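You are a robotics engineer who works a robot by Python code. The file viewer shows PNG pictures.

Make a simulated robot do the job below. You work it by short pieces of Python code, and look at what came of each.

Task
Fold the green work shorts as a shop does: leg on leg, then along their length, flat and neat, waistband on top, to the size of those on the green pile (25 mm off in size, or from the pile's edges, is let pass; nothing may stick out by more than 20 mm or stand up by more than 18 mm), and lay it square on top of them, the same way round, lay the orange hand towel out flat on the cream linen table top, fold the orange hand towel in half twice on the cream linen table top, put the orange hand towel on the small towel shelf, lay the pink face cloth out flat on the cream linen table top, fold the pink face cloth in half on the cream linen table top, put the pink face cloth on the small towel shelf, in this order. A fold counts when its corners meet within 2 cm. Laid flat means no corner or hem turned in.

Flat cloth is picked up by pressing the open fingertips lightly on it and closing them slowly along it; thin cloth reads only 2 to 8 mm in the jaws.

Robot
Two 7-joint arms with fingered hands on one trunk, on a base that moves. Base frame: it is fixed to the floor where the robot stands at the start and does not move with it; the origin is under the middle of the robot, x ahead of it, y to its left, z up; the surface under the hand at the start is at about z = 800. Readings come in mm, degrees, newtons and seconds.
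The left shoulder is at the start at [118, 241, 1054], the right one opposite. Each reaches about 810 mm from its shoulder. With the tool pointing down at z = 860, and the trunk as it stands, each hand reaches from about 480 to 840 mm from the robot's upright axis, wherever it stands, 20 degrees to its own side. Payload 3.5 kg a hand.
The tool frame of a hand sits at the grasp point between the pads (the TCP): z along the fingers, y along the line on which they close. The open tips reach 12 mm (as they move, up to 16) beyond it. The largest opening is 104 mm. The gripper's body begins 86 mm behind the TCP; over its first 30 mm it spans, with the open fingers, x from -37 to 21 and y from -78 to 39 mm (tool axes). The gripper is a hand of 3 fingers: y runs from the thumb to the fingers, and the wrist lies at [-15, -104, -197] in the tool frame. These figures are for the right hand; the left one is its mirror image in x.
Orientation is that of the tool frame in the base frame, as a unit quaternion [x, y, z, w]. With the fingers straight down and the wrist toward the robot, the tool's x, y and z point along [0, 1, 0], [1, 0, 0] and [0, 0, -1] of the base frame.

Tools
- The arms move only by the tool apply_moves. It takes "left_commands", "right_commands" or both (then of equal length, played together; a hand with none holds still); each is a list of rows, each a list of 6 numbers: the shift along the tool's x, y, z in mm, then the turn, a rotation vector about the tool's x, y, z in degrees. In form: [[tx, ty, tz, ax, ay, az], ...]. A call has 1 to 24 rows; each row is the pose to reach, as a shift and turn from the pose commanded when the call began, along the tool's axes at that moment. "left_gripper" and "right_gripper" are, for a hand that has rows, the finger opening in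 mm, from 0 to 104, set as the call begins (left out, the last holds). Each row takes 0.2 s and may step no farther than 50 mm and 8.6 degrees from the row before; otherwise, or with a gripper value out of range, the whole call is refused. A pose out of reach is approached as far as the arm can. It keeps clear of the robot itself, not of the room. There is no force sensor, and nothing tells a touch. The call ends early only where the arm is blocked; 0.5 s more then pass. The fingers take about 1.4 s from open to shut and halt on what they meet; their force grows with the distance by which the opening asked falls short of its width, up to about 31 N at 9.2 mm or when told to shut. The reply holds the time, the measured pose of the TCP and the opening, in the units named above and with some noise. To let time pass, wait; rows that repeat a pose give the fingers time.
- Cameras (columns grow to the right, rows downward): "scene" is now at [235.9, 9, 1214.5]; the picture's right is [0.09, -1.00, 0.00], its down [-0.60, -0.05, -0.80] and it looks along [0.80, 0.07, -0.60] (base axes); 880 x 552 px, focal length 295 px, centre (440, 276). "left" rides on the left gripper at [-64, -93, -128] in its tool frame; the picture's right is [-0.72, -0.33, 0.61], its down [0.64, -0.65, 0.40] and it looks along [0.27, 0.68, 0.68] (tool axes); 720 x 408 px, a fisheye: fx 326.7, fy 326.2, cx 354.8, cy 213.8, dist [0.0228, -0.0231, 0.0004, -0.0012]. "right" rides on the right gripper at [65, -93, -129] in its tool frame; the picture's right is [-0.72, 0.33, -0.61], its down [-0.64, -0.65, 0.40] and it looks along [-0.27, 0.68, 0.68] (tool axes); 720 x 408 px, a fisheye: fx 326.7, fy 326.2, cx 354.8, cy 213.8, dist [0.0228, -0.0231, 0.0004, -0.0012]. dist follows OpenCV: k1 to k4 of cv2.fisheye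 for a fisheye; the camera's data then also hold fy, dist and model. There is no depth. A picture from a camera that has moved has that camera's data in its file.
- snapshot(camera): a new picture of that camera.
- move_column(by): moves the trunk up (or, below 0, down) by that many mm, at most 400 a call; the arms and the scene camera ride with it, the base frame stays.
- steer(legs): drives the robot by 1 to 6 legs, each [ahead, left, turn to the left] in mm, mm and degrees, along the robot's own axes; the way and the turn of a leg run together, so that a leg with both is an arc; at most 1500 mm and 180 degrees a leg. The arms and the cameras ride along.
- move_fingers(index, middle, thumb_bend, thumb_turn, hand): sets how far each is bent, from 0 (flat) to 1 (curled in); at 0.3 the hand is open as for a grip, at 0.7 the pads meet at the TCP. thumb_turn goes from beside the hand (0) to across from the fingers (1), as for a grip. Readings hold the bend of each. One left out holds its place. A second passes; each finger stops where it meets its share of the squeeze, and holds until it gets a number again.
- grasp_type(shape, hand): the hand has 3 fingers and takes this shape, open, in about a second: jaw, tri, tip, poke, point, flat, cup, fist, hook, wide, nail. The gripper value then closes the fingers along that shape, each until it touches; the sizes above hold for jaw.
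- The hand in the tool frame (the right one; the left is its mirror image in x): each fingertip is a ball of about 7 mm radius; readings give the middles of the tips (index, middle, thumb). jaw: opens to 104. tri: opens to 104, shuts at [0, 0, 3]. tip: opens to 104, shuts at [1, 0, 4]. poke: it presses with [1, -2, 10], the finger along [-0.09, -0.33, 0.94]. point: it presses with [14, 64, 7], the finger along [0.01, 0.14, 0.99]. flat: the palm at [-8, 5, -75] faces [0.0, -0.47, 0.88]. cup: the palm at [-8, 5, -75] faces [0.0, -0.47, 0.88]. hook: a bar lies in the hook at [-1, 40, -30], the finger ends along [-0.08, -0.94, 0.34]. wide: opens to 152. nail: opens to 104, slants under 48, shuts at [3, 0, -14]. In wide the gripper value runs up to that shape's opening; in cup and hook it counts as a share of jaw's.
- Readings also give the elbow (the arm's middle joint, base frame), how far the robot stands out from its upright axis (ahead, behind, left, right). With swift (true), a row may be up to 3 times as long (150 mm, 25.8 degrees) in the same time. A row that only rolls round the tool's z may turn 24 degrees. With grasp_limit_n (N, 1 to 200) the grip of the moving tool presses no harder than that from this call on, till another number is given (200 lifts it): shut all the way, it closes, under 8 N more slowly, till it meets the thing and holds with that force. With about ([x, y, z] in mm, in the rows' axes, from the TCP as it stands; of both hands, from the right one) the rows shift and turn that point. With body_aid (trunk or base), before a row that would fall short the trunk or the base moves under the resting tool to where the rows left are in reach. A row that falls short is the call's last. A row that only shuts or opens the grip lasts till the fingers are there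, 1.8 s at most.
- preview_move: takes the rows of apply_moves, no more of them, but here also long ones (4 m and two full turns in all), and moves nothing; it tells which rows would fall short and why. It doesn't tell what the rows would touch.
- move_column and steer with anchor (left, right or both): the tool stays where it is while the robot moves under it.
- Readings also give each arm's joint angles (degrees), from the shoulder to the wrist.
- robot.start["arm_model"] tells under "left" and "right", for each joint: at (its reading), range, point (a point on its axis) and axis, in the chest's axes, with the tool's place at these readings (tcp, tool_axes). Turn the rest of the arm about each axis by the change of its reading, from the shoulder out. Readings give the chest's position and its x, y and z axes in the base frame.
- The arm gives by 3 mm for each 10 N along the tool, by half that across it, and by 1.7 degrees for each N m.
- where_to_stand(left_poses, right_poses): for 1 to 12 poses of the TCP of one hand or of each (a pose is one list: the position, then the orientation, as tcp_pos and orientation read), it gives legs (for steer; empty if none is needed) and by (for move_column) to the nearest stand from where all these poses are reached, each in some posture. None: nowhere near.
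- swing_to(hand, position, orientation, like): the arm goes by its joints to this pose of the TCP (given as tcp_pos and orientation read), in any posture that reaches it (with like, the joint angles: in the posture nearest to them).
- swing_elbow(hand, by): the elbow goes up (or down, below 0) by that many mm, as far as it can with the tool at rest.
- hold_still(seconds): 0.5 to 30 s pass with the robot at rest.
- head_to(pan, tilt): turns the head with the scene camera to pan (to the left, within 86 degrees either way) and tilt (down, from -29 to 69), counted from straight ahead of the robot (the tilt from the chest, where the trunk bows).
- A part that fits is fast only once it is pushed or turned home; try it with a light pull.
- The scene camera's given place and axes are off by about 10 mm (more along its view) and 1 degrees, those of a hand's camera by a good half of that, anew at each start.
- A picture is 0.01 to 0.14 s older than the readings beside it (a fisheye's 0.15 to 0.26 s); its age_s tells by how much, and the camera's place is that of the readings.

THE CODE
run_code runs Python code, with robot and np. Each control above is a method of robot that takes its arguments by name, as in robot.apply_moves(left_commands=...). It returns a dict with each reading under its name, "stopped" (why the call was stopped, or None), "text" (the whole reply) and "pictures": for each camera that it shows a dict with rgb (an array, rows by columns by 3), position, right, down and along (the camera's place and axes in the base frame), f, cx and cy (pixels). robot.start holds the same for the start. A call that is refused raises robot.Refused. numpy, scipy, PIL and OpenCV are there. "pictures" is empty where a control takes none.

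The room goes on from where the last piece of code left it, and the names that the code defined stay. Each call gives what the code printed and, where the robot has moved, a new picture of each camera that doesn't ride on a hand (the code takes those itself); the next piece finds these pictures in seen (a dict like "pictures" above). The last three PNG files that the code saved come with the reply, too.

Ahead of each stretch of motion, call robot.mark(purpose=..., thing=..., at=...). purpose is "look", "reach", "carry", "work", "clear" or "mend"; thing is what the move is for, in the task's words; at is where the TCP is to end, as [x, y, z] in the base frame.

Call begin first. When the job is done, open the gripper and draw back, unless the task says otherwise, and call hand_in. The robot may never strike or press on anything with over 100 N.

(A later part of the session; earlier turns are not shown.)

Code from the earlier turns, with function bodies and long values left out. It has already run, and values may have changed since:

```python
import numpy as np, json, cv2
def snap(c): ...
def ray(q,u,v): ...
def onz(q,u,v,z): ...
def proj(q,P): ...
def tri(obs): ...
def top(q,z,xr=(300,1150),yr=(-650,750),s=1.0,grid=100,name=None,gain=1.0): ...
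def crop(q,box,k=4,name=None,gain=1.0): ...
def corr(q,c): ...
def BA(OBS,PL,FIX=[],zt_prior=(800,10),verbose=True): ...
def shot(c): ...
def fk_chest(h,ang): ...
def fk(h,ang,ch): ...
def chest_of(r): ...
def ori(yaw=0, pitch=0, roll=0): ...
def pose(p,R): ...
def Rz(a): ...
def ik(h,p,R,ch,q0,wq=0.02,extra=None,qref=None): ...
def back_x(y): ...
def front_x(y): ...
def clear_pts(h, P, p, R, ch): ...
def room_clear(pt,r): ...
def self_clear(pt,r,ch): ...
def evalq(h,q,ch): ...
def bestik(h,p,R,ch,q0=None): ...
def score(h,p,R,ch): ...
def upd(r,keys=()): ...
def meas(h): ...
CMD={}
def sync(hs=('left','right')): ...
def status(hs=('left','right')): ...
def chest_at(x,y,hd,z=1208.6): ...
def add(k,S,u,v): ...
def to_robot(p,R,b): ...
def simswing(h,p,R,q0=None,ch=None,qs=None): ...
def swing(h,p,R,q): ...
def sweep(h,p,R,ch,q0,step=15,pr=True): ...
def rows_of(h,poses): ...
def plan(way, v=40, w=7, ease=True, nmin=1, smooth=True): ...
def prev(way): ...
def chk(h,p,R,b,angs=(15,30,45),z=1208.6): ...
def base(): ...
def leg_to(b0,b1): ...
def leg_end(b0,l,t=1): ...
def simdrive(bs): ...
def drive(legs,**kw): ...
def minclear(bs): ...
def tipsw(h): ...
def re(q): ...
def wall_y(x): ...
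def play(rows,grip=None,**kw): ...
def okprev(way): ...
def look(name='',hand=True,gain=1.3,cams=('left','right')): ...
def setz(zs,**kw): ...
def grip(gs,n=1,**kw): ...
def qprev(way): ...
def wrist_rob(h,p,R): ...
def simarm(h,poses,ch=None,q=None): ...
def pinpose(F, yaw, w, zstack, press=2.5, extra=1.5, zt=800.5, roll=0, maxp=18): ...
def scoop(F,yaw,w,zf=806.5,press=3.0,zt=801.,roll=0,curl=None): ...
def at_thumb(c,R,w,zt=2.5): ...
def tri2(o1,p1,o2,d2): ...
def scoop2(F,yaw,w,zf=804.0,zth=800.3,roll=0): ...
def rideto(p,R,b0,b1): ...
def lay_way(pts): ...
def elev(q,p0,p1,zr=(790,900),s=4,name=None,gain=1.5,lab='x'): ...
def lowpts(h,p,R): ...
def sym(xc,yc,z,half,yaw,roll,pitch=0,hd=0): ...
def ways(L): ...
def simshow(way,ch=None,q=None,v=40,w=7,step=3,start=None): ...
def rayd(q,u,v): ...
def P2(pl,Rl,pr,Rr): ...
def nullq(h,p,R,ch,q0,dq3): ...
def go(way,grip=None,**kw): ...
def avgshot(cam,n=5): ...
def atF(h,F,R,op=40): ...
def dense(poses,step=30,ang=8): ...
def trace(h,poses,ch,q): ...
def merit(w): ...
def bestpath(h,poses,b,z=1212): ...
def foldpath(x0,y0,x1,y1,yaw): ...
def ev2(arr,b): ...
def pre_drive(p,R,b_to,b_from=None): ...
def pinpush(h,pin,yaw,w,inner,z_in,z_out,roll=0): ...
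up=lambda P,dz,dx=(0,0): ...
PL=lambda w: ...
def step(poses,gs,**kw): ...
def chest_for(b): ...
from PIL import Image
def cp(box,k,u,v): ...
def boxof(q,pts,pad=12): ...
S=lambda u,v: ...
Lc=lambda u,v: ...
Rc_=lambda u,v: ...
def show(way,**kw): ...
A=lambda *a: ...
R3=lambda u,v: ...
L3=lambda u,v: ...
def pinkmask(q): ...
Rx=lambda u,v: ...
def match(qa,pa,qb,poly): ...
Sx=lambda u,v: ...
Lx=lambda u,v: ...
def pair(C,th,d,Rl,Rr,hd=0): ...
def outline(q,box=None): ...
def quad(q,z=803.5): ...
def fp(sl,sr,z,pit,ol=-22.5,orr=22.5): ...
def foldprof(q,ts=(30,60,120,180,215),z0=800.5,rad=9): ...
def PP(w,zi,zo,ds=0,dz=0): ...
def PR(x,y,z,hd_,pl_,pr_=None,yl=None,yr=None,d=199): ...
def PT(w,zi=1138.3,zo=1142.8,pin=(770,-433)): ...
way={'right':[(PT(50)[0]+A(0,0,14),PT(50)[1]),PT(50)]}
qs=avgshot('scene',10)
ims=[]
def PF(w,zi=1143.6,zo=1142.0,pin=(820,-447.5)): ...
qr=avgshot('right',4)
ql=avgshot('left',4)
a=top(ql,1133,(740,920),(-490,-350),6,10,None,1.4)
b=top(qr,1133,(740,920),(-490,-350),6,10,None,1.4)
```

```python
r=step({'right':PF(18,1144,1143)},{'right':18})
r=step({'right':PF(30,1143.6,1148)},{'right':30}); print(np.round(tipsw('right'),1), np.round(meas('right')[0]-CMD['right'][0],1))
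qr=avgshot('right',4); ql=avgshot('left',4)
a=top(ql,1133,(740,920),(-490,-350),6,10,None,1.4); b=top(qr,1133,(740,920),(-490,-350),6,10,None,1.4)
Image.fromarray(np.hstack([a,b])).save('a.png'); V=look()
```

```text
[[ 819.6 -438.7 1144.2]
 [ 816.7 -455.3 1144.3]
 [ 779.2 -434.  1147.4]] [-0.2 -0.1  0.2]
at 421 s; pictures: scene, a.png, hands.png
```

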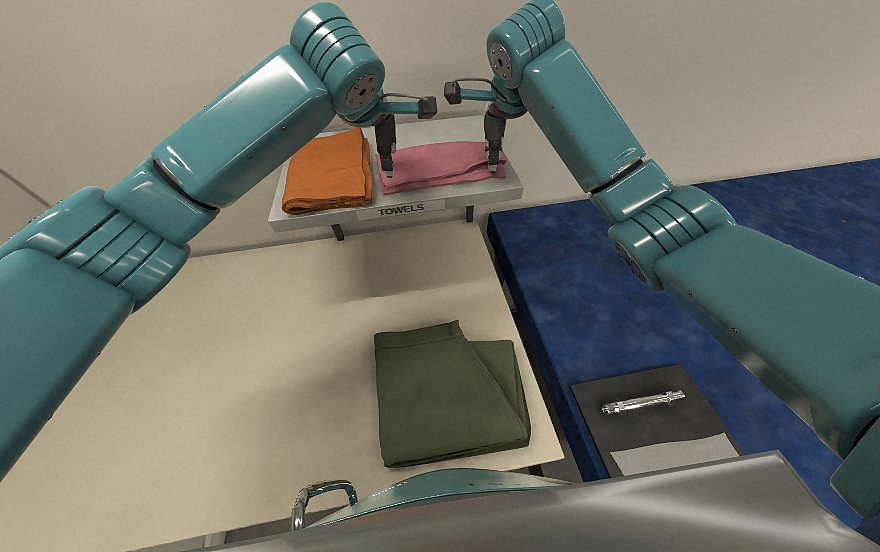

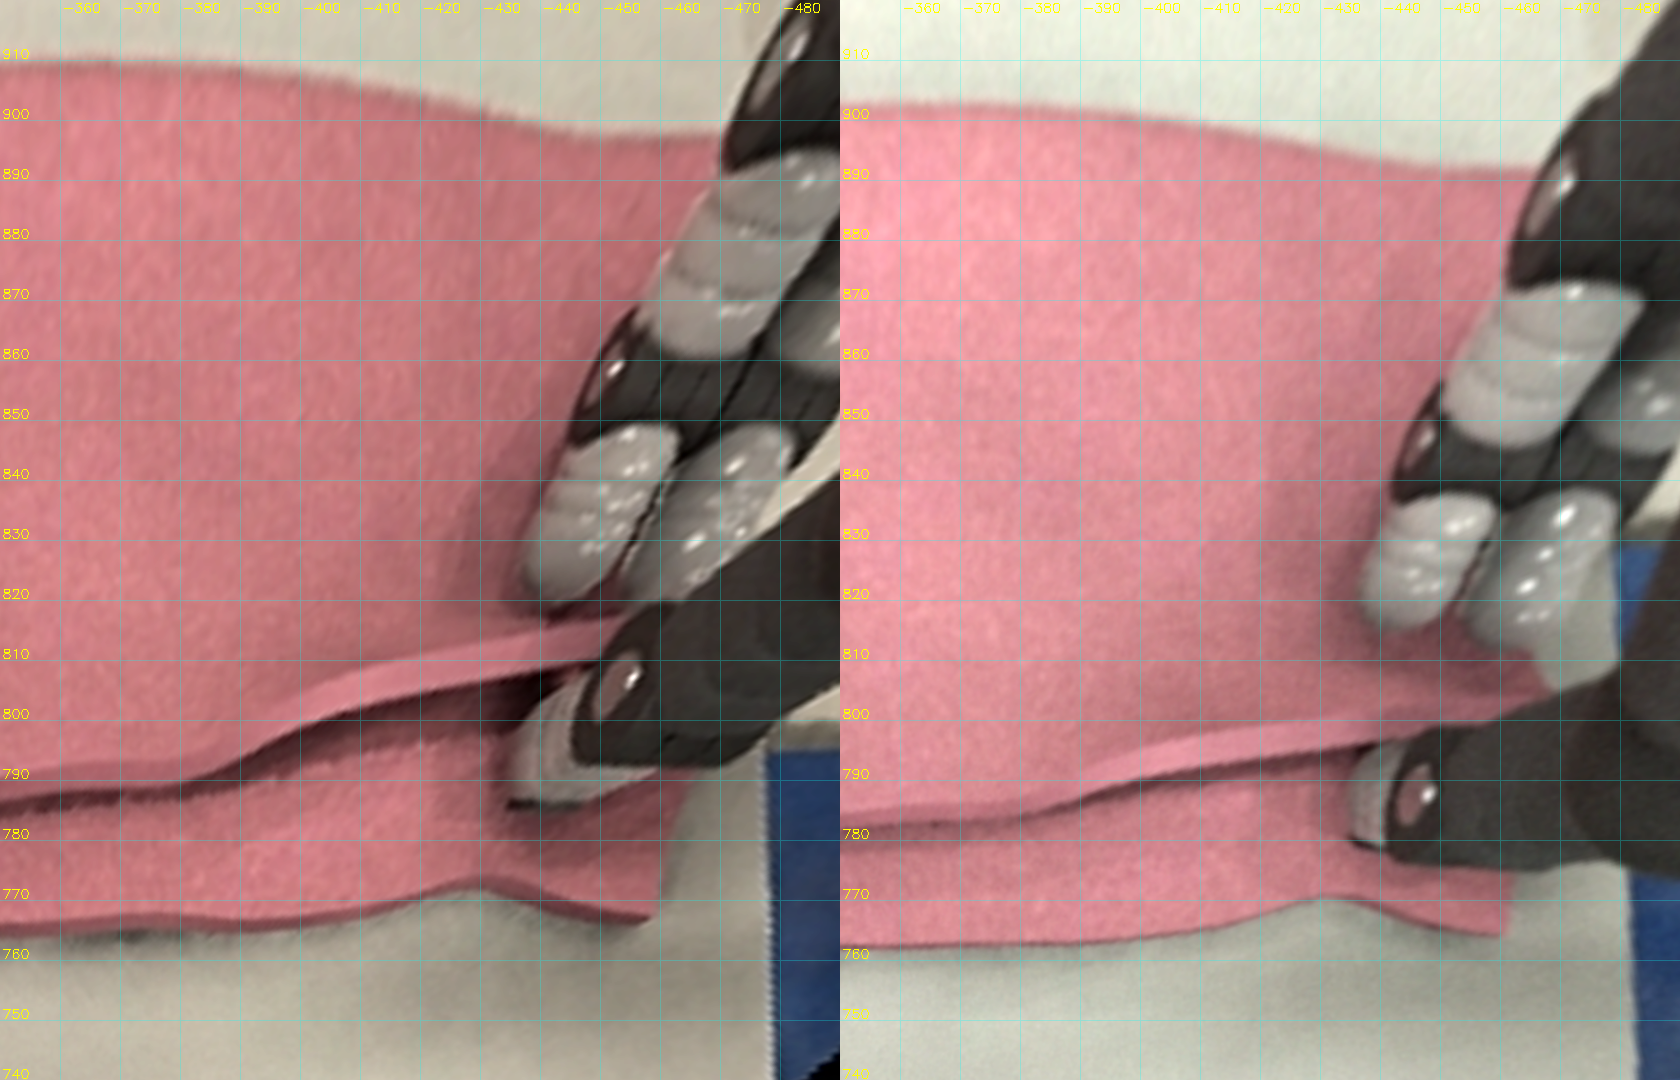

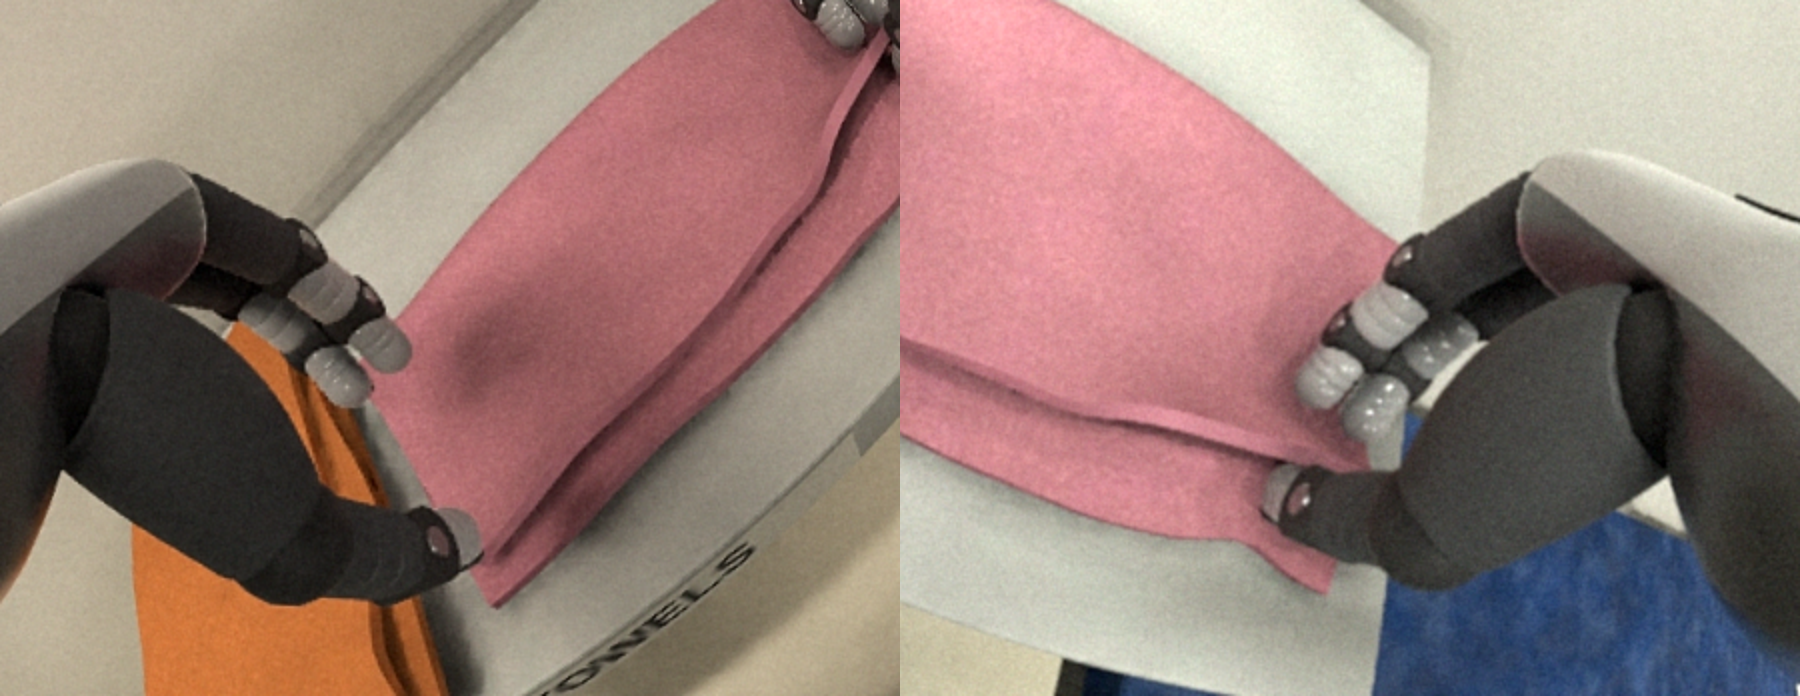

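```python
print(qprev({'right':[PF(16,1143.6,1147),PF(3,1144.5,1147)]}))
r=step({'right':PF(16,1143.6,1146.8)},{'right':16}); print(np.round(tipsw('right'),1))
r=step({'right':PF(3,1144.8,1147.3)},{'right':0},grasp_limit_n=10); status(); print(np.round(tipsw('right'),1))
qr=avgshot('right',4); ql=avgshot('left',4)
a=top(ql,1133,(740,920),(-490,-350),6,10,None,1.4); b=top(qr,1133,(740,920),(-490,-350),6,10,None,1.4)
Image.fromarray(np.hstack([a,b])).save('a.png'); V=look()
```

```text
(True, 'every row is in reach')
[[ 822.5 -440.1 1144.6]
 [ 819.5 -457.  1143.8]
 [ 789.8 -438.  1146.6]]
l p [ 784.7 -247.4 1184.2] open 47.0 q [ 79  11 -64  81  34 -86  56] elb [517.0, 1.0, 1275.0] dev [-0.3 -0.4  0.2] 0.2deg
   tips [[-5.7, 29.6, 3.9], [10.3, 29.8, 4.0], [0.1, -31.3, 3.1]]
r p [ 812.8 -443.3 1148.8] open 16.0 q [ 68  11 -35  70  20 -96  38] elb [501.1, -552.0, 1229.0] dev [ 0.1 -0.2 -0.5] 0.2deg
   tips [[6.0, 10.7, 2.0], [-10.7, 12.9, 2.8], [1.5, -9.4, 0.6]]
t 422.5 base [184.0, -265.7, -0.1] chest [199.9, -268.7, 1333.1] head [-7.9, 52.1]
[[ 824.5 -440.  1146. ]
 [ 822.5 -456.8 1145.1]
 [ 804.  -439.6 1148.9]]
at 423 s; pictures: scene, a.png, hands.png
```

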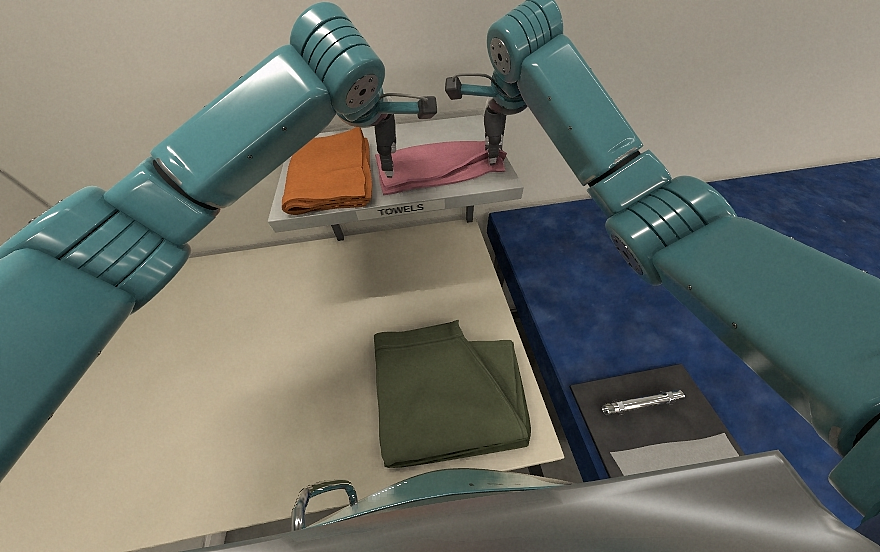

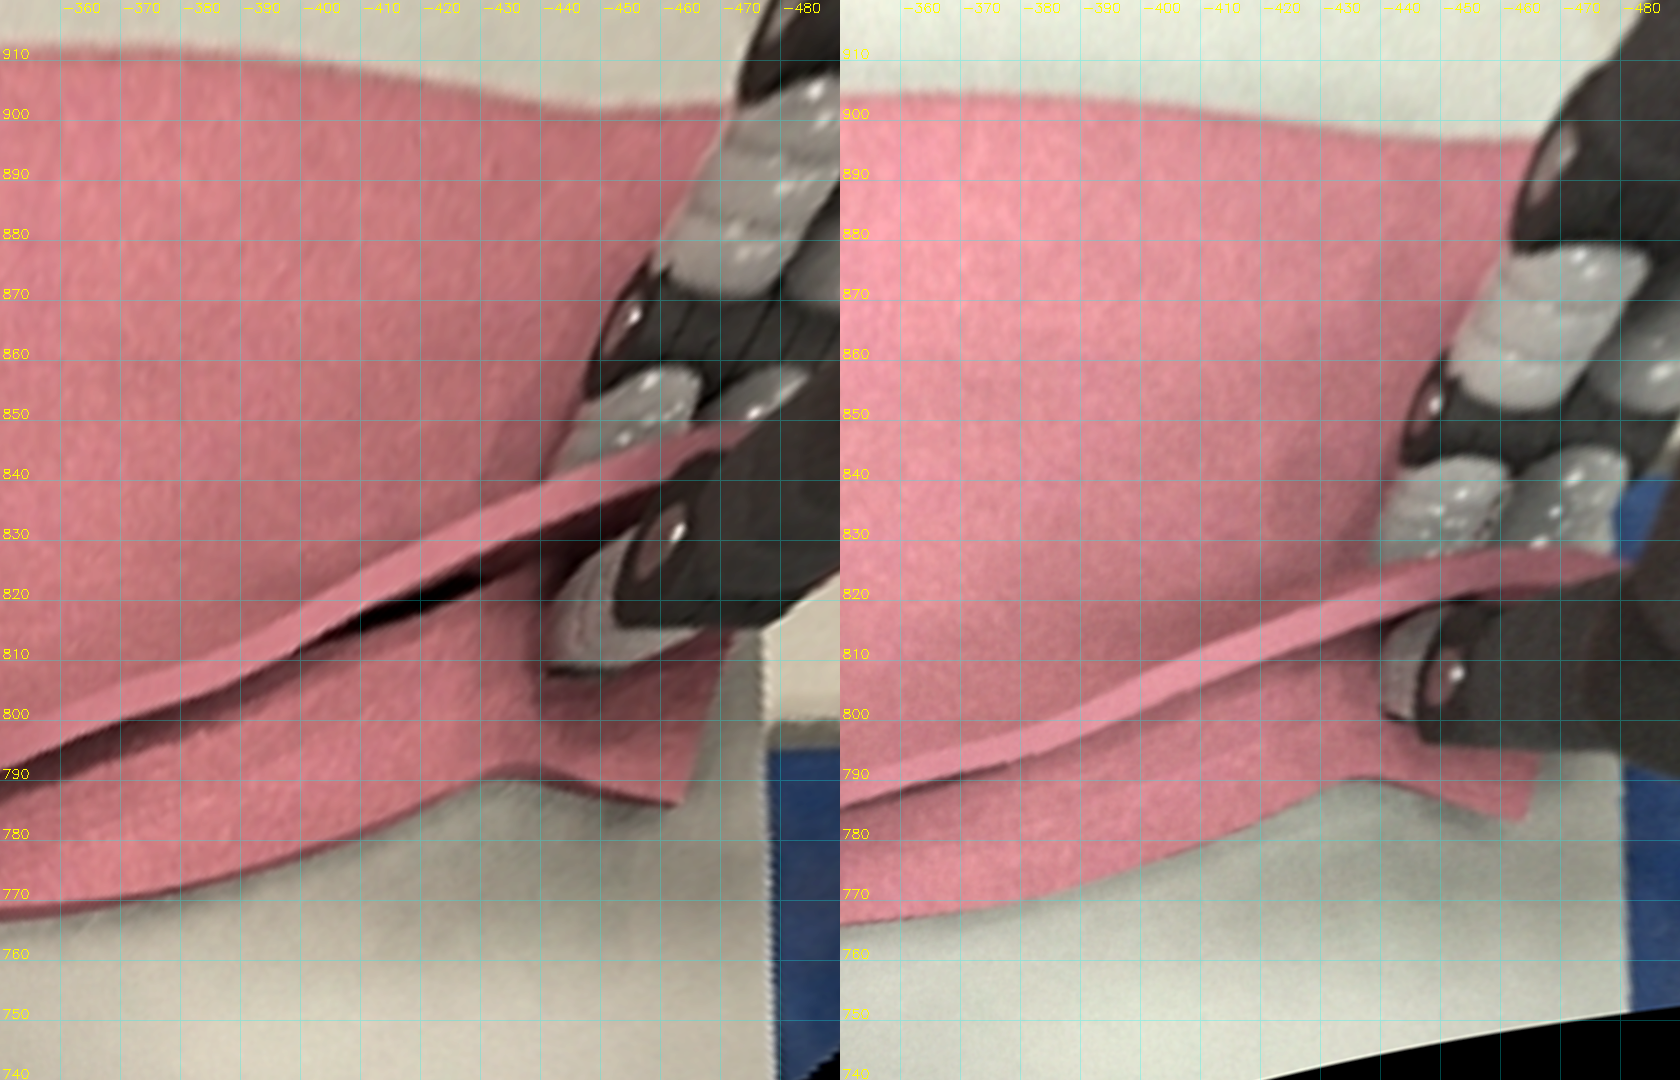

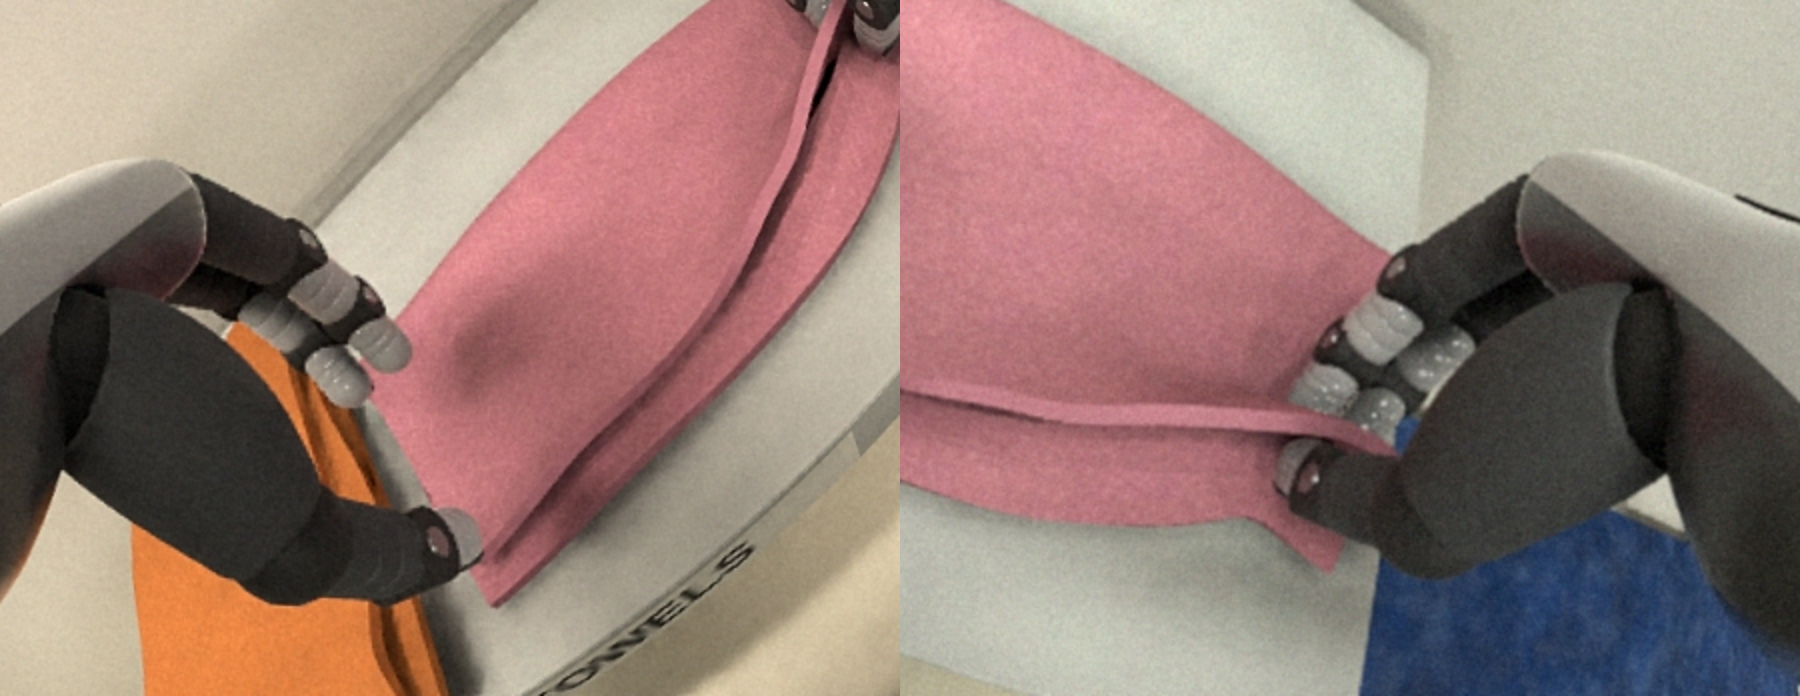

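```python
p,R=CMD['right']
r=go({'right':[(p+A(0,0,12),ori(-14,-2,0))]},v=8,w=5)
r=grip({'right':0},n=3,grasp_limit_n=200); status(); print(np.round(tipsw('right'),1))
qr=avgshot('right',4); ql=avgshot('left',4)
crop(qr,(230,170,440,340),5,'c.png',1.5); crop(ql,(470,20,640,190),6,'a.png',1.5)
```

```text
l p [ 784.6 -247.4 1184.2] open 47.0 q [ 79  11 -64  81  34 -86  56] elb [517.0, 1.0, 1275.0] dev [-0.4 -0.4  0.2] 0.2deg
   tips [[-5.7, 29.6, 3.9], [10.3, 29.8, 4.0], [0.1, -31.3, 3.1]]
r p [ 812.6 -443.  1160.8] open 5.0 q [ 70  14 -39  72  23 -96  41] elb [501.0, -563.0, 1235.0] dev [-0.1  0.1 -0.5] 0.2deg
   tips [[5.6, 8.4, 4.4], [-12.0, 10.1, 4.2], [1.7, -6.4, 2.0]]
t 425.6 base [184.0, -265.7, -0.1] chest [199.9, -268.8, 1333.0] head [-7.9, 52.1]
[[ 821.9 -439.5 1156.1]
 [ 819.4 -457.  1156.2]
 [ 806.7 -439.8 1159. ]]
at 426 s; pictures: scene, c.png, a.png
```

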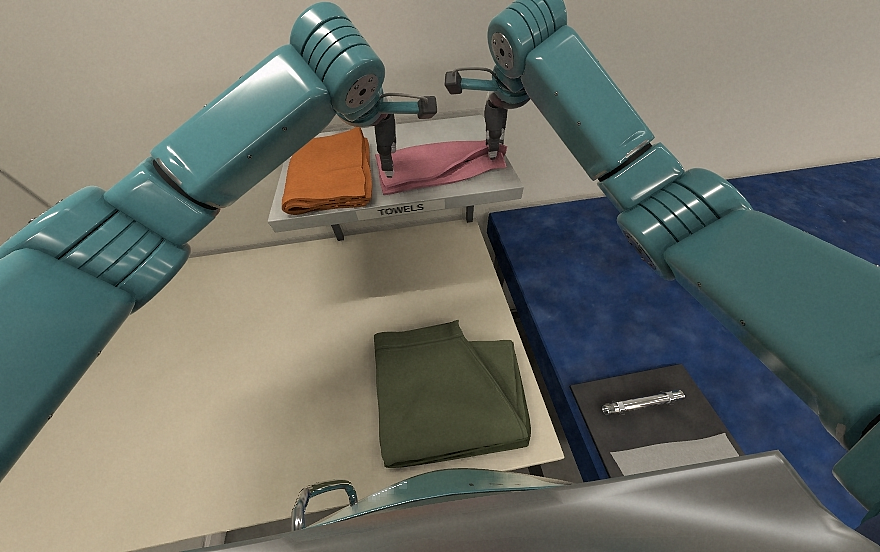

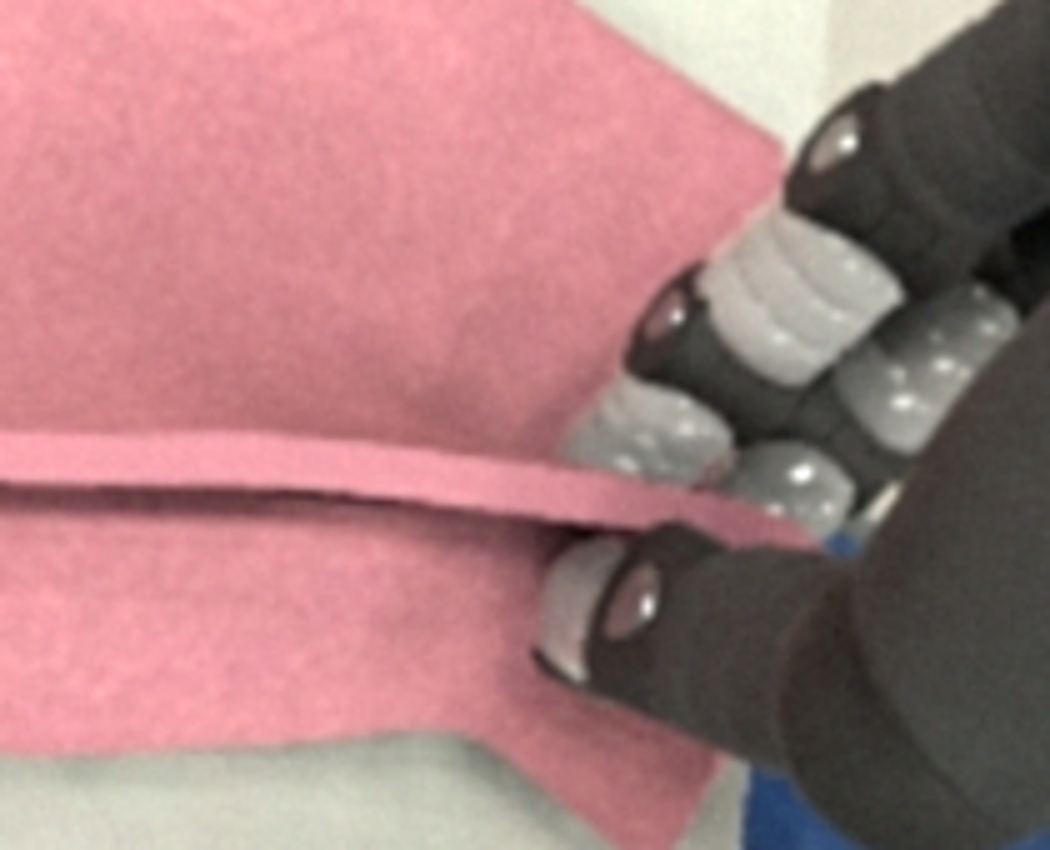

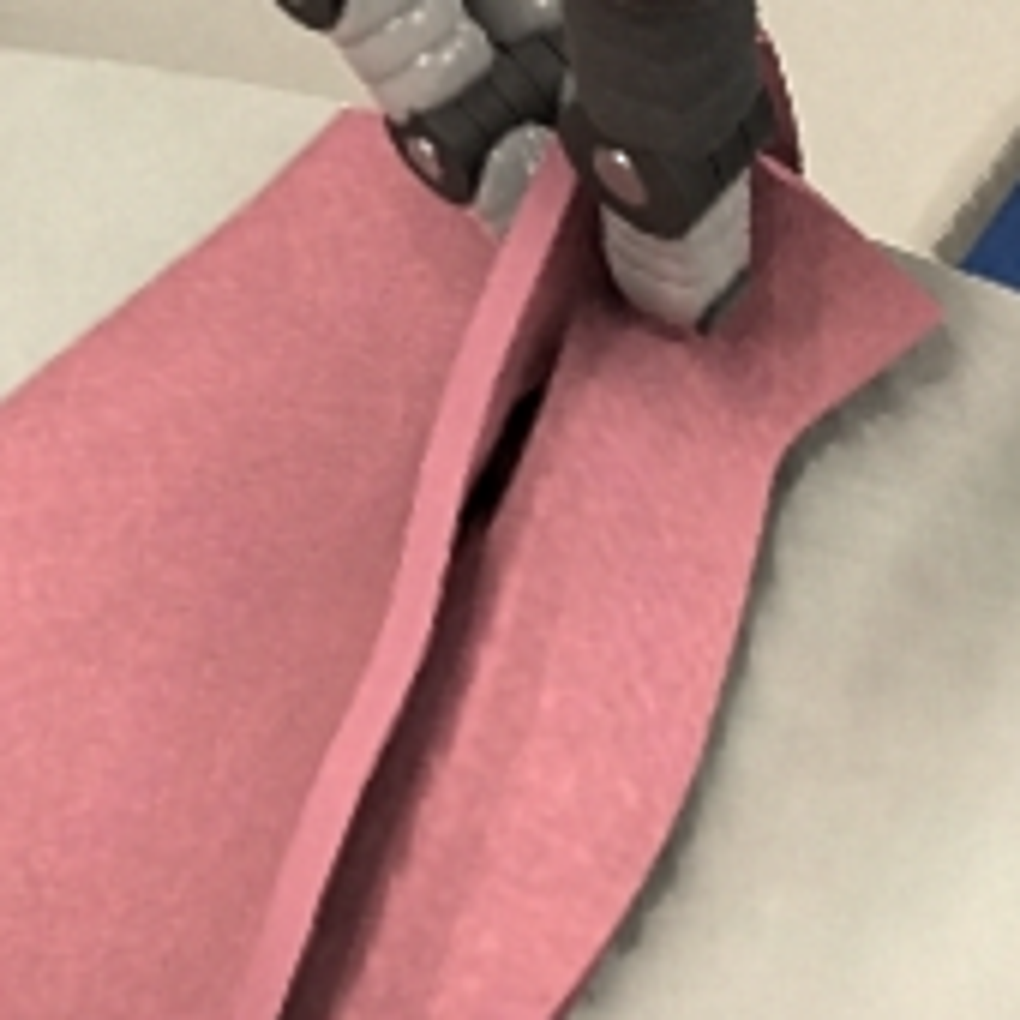

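```python
status()
look()
```

```text
l p [ 784.6 -247.4 1184.2] open 47.0 q [ 79  11 -64  81  34 -86  56] elb [517.0, 1.0, 1275.0] dev [-0.4 -0.4  0.2] 0.2deg
   tips [[-5.7, 29.6, 3.9], [10.3, 29.8, 4.0], [0.1, -31.3, 3.1]]
r p [ 812.6 -443.  1160.8] open 5.0 q [ 70  14 -39  72  23 -96  41] elb [501.0, -563.0, 1235.0] dev [-0.1  0.1 -0.5] 0.2deg
   tips [[5.6, 8.4, 4.4], [-12.0, 10.1, 4.2], [1.7, -6.4, 2.0]]
t 425.6 base [184.0, -265.7, -0.1] chest [199.9, -268.8, 1333.0] head [-7.9, 52.1]
at 426 s; pictures: hands.png
```

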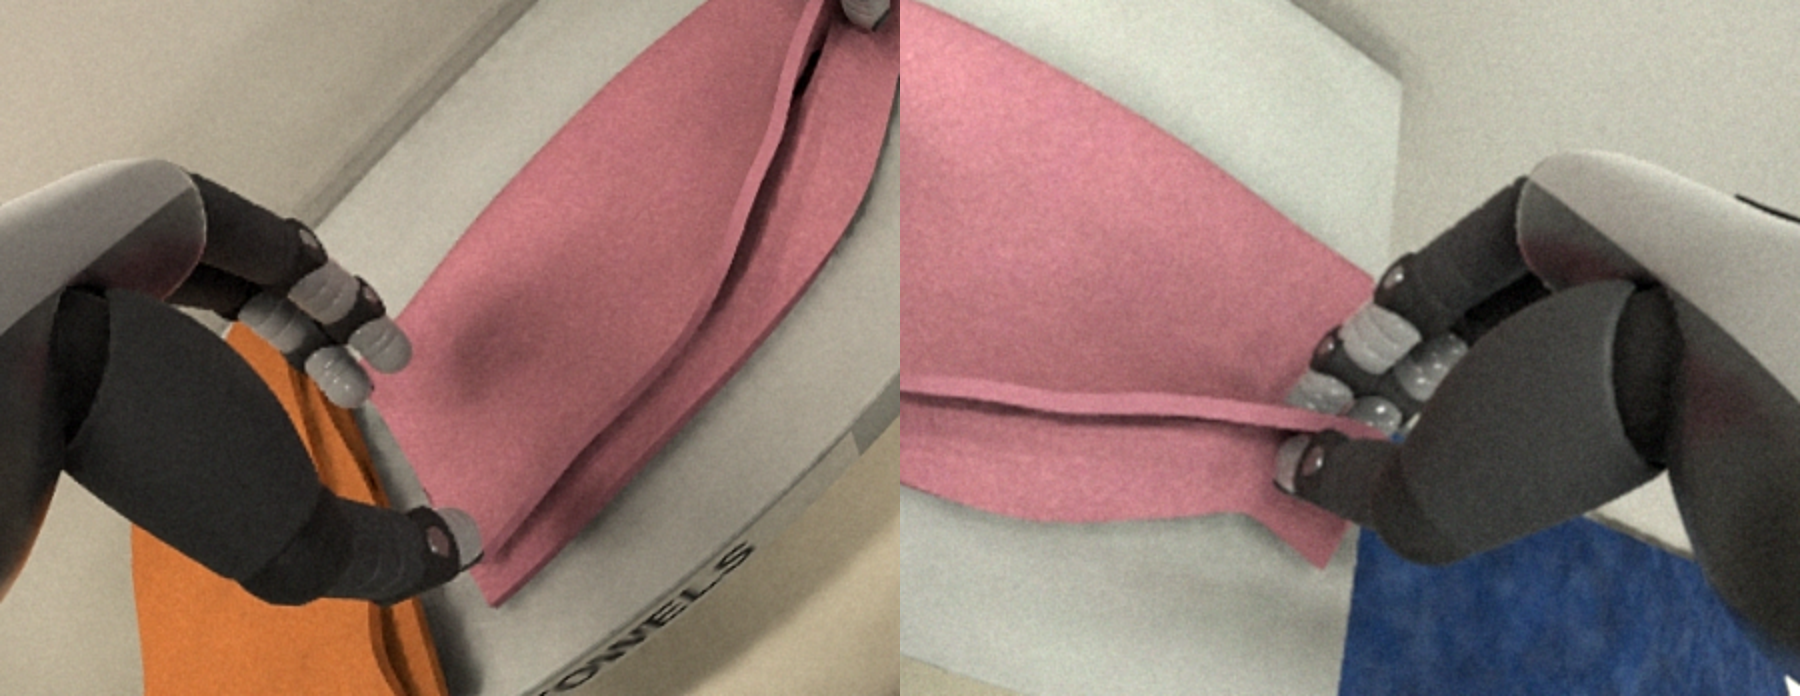

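```python
S=avgshot('scene',6); L=avgshot('left',6); Rr=avgshot('right',6)
p,_=meas('right')
for q in (S,L,Rr): print(proj(q,p))
u,v=proj(L,p); bL=(int(u-110),max(0,int(v-70)),int(u+70),max(0,int(v-70))+160); crop(L,bL,6,'a.png',gain=1.6)
u,v=proj(Rr,p); bR=(int(u-140),int(v-80),int(u+70),int(v+100)); crop(Rr,bR,5,'b.png',gain=1.5)
u,v=proj(S,p); bS=(int(u-170),int(v-50),int(u+50),int(v+70)); crop(S,bS,6,'c.png',gain=1.3)
print(bL,bR,bS)
```

```text
(array(492.82074253), array(150.64174885))
(array(577.32036412), array(52.43418624))
(array(362.62484959), array(279.71127548))
(467, 0, 647, 160) (222, 199, 432, 379) (322, 100, 542, 220)
at 426 s; pictures: a.png, b.png, c.png
```

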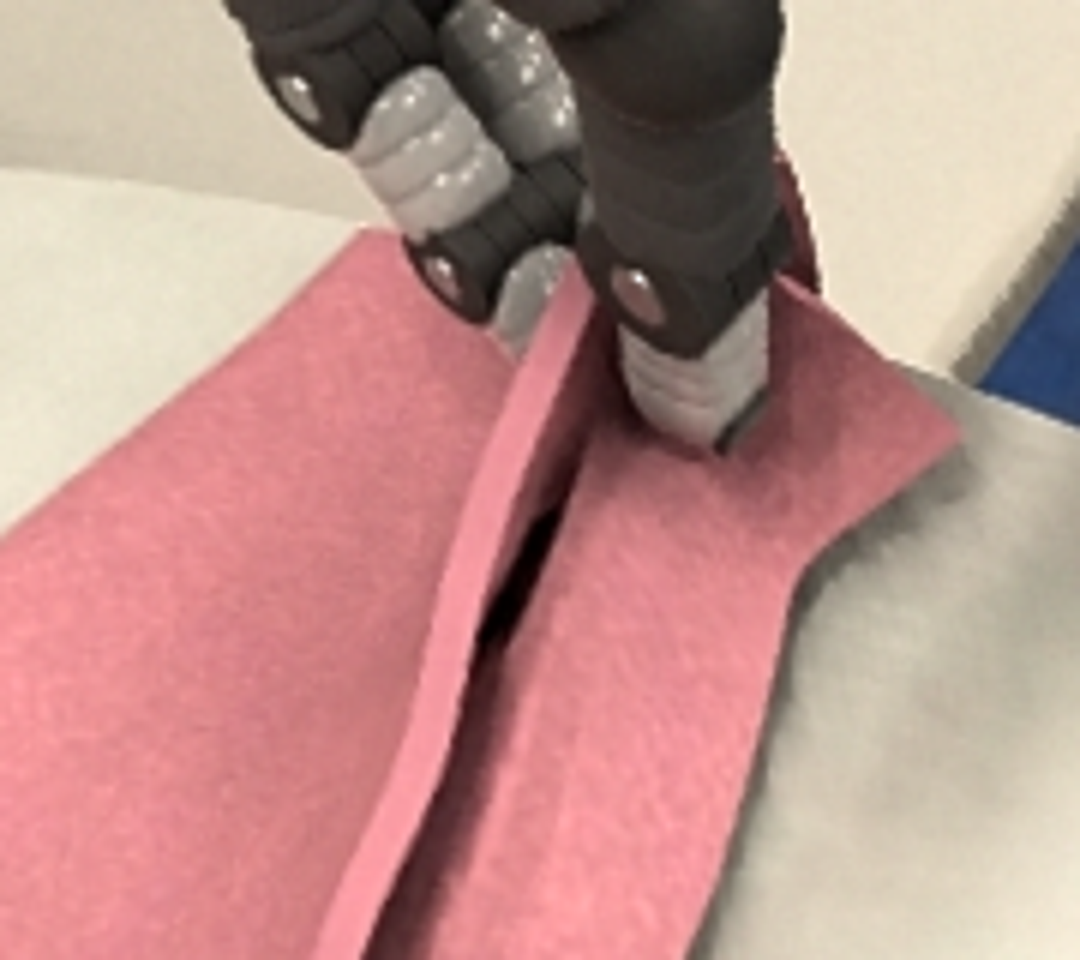

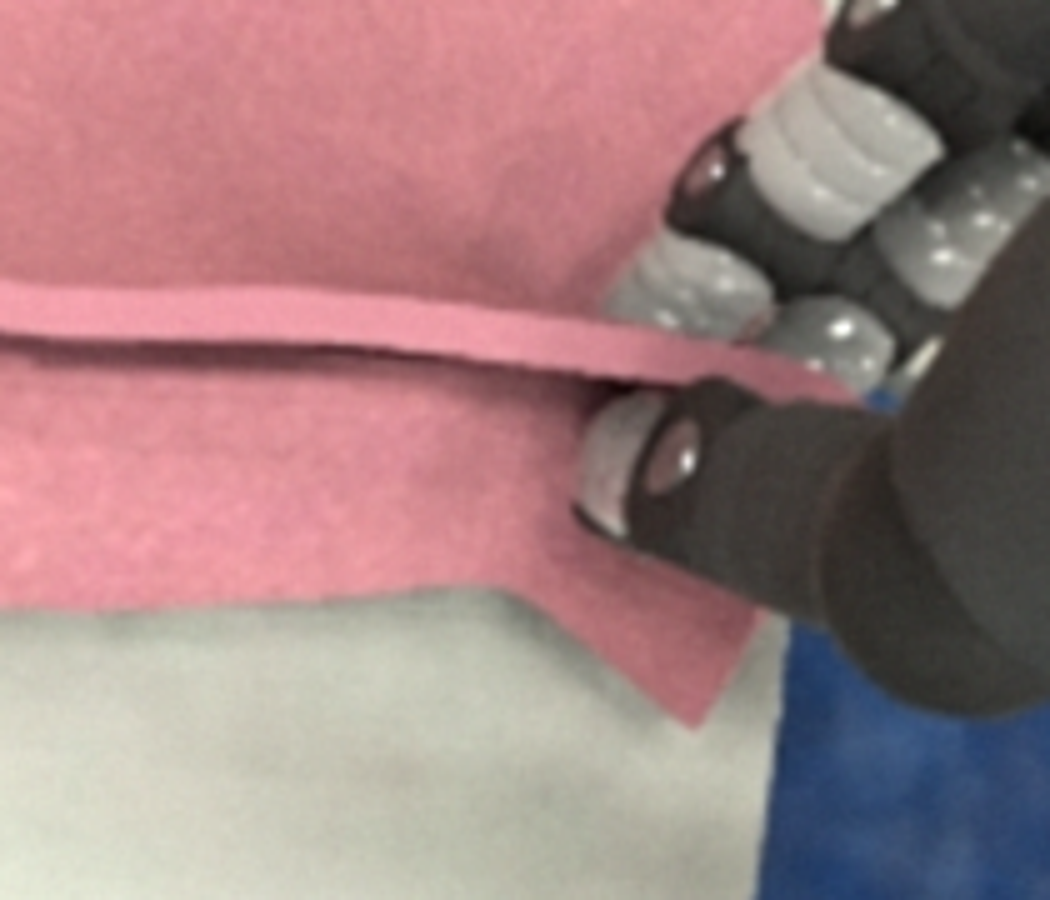

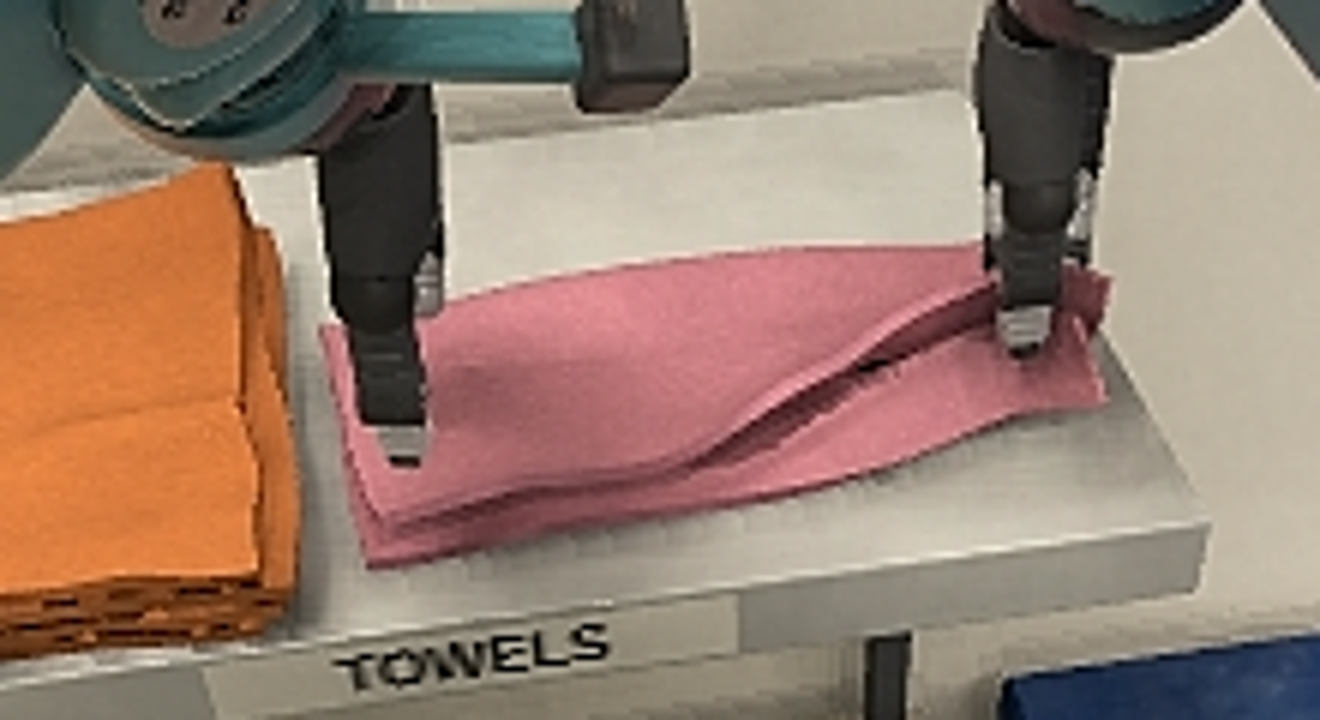

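```python
def T3(l=None,r=None,s=None):
    o=[]
    if l: o.append((L,*cp(bL,6,*l)))
    if r: o.append((Rr,*cp(bR,5,*r)))
    if s: o.append((S,*cp(bS,6,*s)))
    p,e=tri(o); return np.round(p,1),np.round(e,1)
print('bottom corner',T3((962,432),(697,728),(1104,404)))
print('bottom kink',T3((803,570),(505,590),(1015,412)))
print('ridge at right edge',T3((780,275),None,(1078,315)))
print('top corner',T3((782,152),None,(1110,278)))
print('fold right end',T3((362,230),(833,0)))
print(tipsw('right'))
for t in tipsw('right'):
    print([np.round((np.array(proj(q,t))+0.5-np.array(b[:2]))*k) for q,b,k in ((L,bL,6),(Rr,bR,5),(S,bS,6))])
```

```text
bottom corner (array([ 786.4, -463. , 1140.4]), array([1.2, 0.9, 0.5]))
bottom kink (array([ 795.2, -437.4, 1135.5]), array([1.2, 1.2, 0.3]))
ridge at right edge (array([ 805.5, -457.2, 1160. ]), array([0.5, 0.5]))
top corner (array([ 807.1, -466.5, 1170.4]), array([0.4, 0.4]))
fold right end (array([ 890. , -463.8, 1142.6]), array([1.1, 1.1]))
[[ 821.92854761 -439.54128027 1156.07819342]
 [ 819.35773553 -457.03587492 1156.21990985]
 [ 806.72548534 -439.79593592 1159.04670284]]
[array([599., 349.]), array([667., 326.]), array([1009.,  307.])]
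[array([694., 270.]), array([789., 407.]), array([1064.,  305.])]
[array([695., 359.]), array([661., 451.]), array([1022.,  323.])]
at 426 s; pictures: none, as the robot has not moved
```

```python
robot.mark(purpose='mend',thing='pink face cloth',at=[820,-444,1161])
ps=PT(14,1158.2,1156.5,pin=(806.5,-439.8)); print(ps[0], CMD['right'][0])
r=play({'right':[ps,ps]},{'right':14},grasp_limit_n=10)
status(); print(tipsw('right'))
def views(n=4):
    global S,L,Rr
    S=avgshot('scene',n); L=avgshot('left',n); Rr=avgshot('right',n)
    crop(L,bL,6,'a.png',gain=1.6); crop(Rr,bR,5,'b.png',gain=1.5); crop(S,bS,6,'c.png',gain=1.3)
views()
```

```text
[ 820.61309946 -443.3187909  1160.64510415] [ 812.66202528 -443.09390334 1161.32221619]
l p [ 784.6 -247.5 1184.2] open 47.0 q [ 79  11 -64  81  34 -86  56] elb [517.0, 1.0, 1275.0] dev [-0.4 -0.5  0.2] 0.2deg
   tips [[-5.7, 29.6, 3.9], [10.3, 29.8, 4.0], [0.1, -31.3, 3.1]]
r p [ 820.3 -443.3 1160.9] open 13.5 q [ 70  13 -39  71  22 -94  41] elb [502.0, -561.0, 1237.0] dev [-0.3  0.   0.3] 0.3deg
   tips [[6.4, 15.2, 4.7], [-11.0, 13.9, 4.1], [1.0, -16.1, 3.4]]
t 426.5 base [184.0, -265.7, -0.1] chest [199.9, -268.8, 1333.0] head [-7.9, 52.1]
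[[ 836.49239756 -440.70538189 1155.88360505]
 [ 831.06338486 -457.2878029  1156.48288369]
 [ 804.84523446 -438.44026    1157.84989359]]
at 427 s; pictures: scene, a.png, b.png, c.png
```

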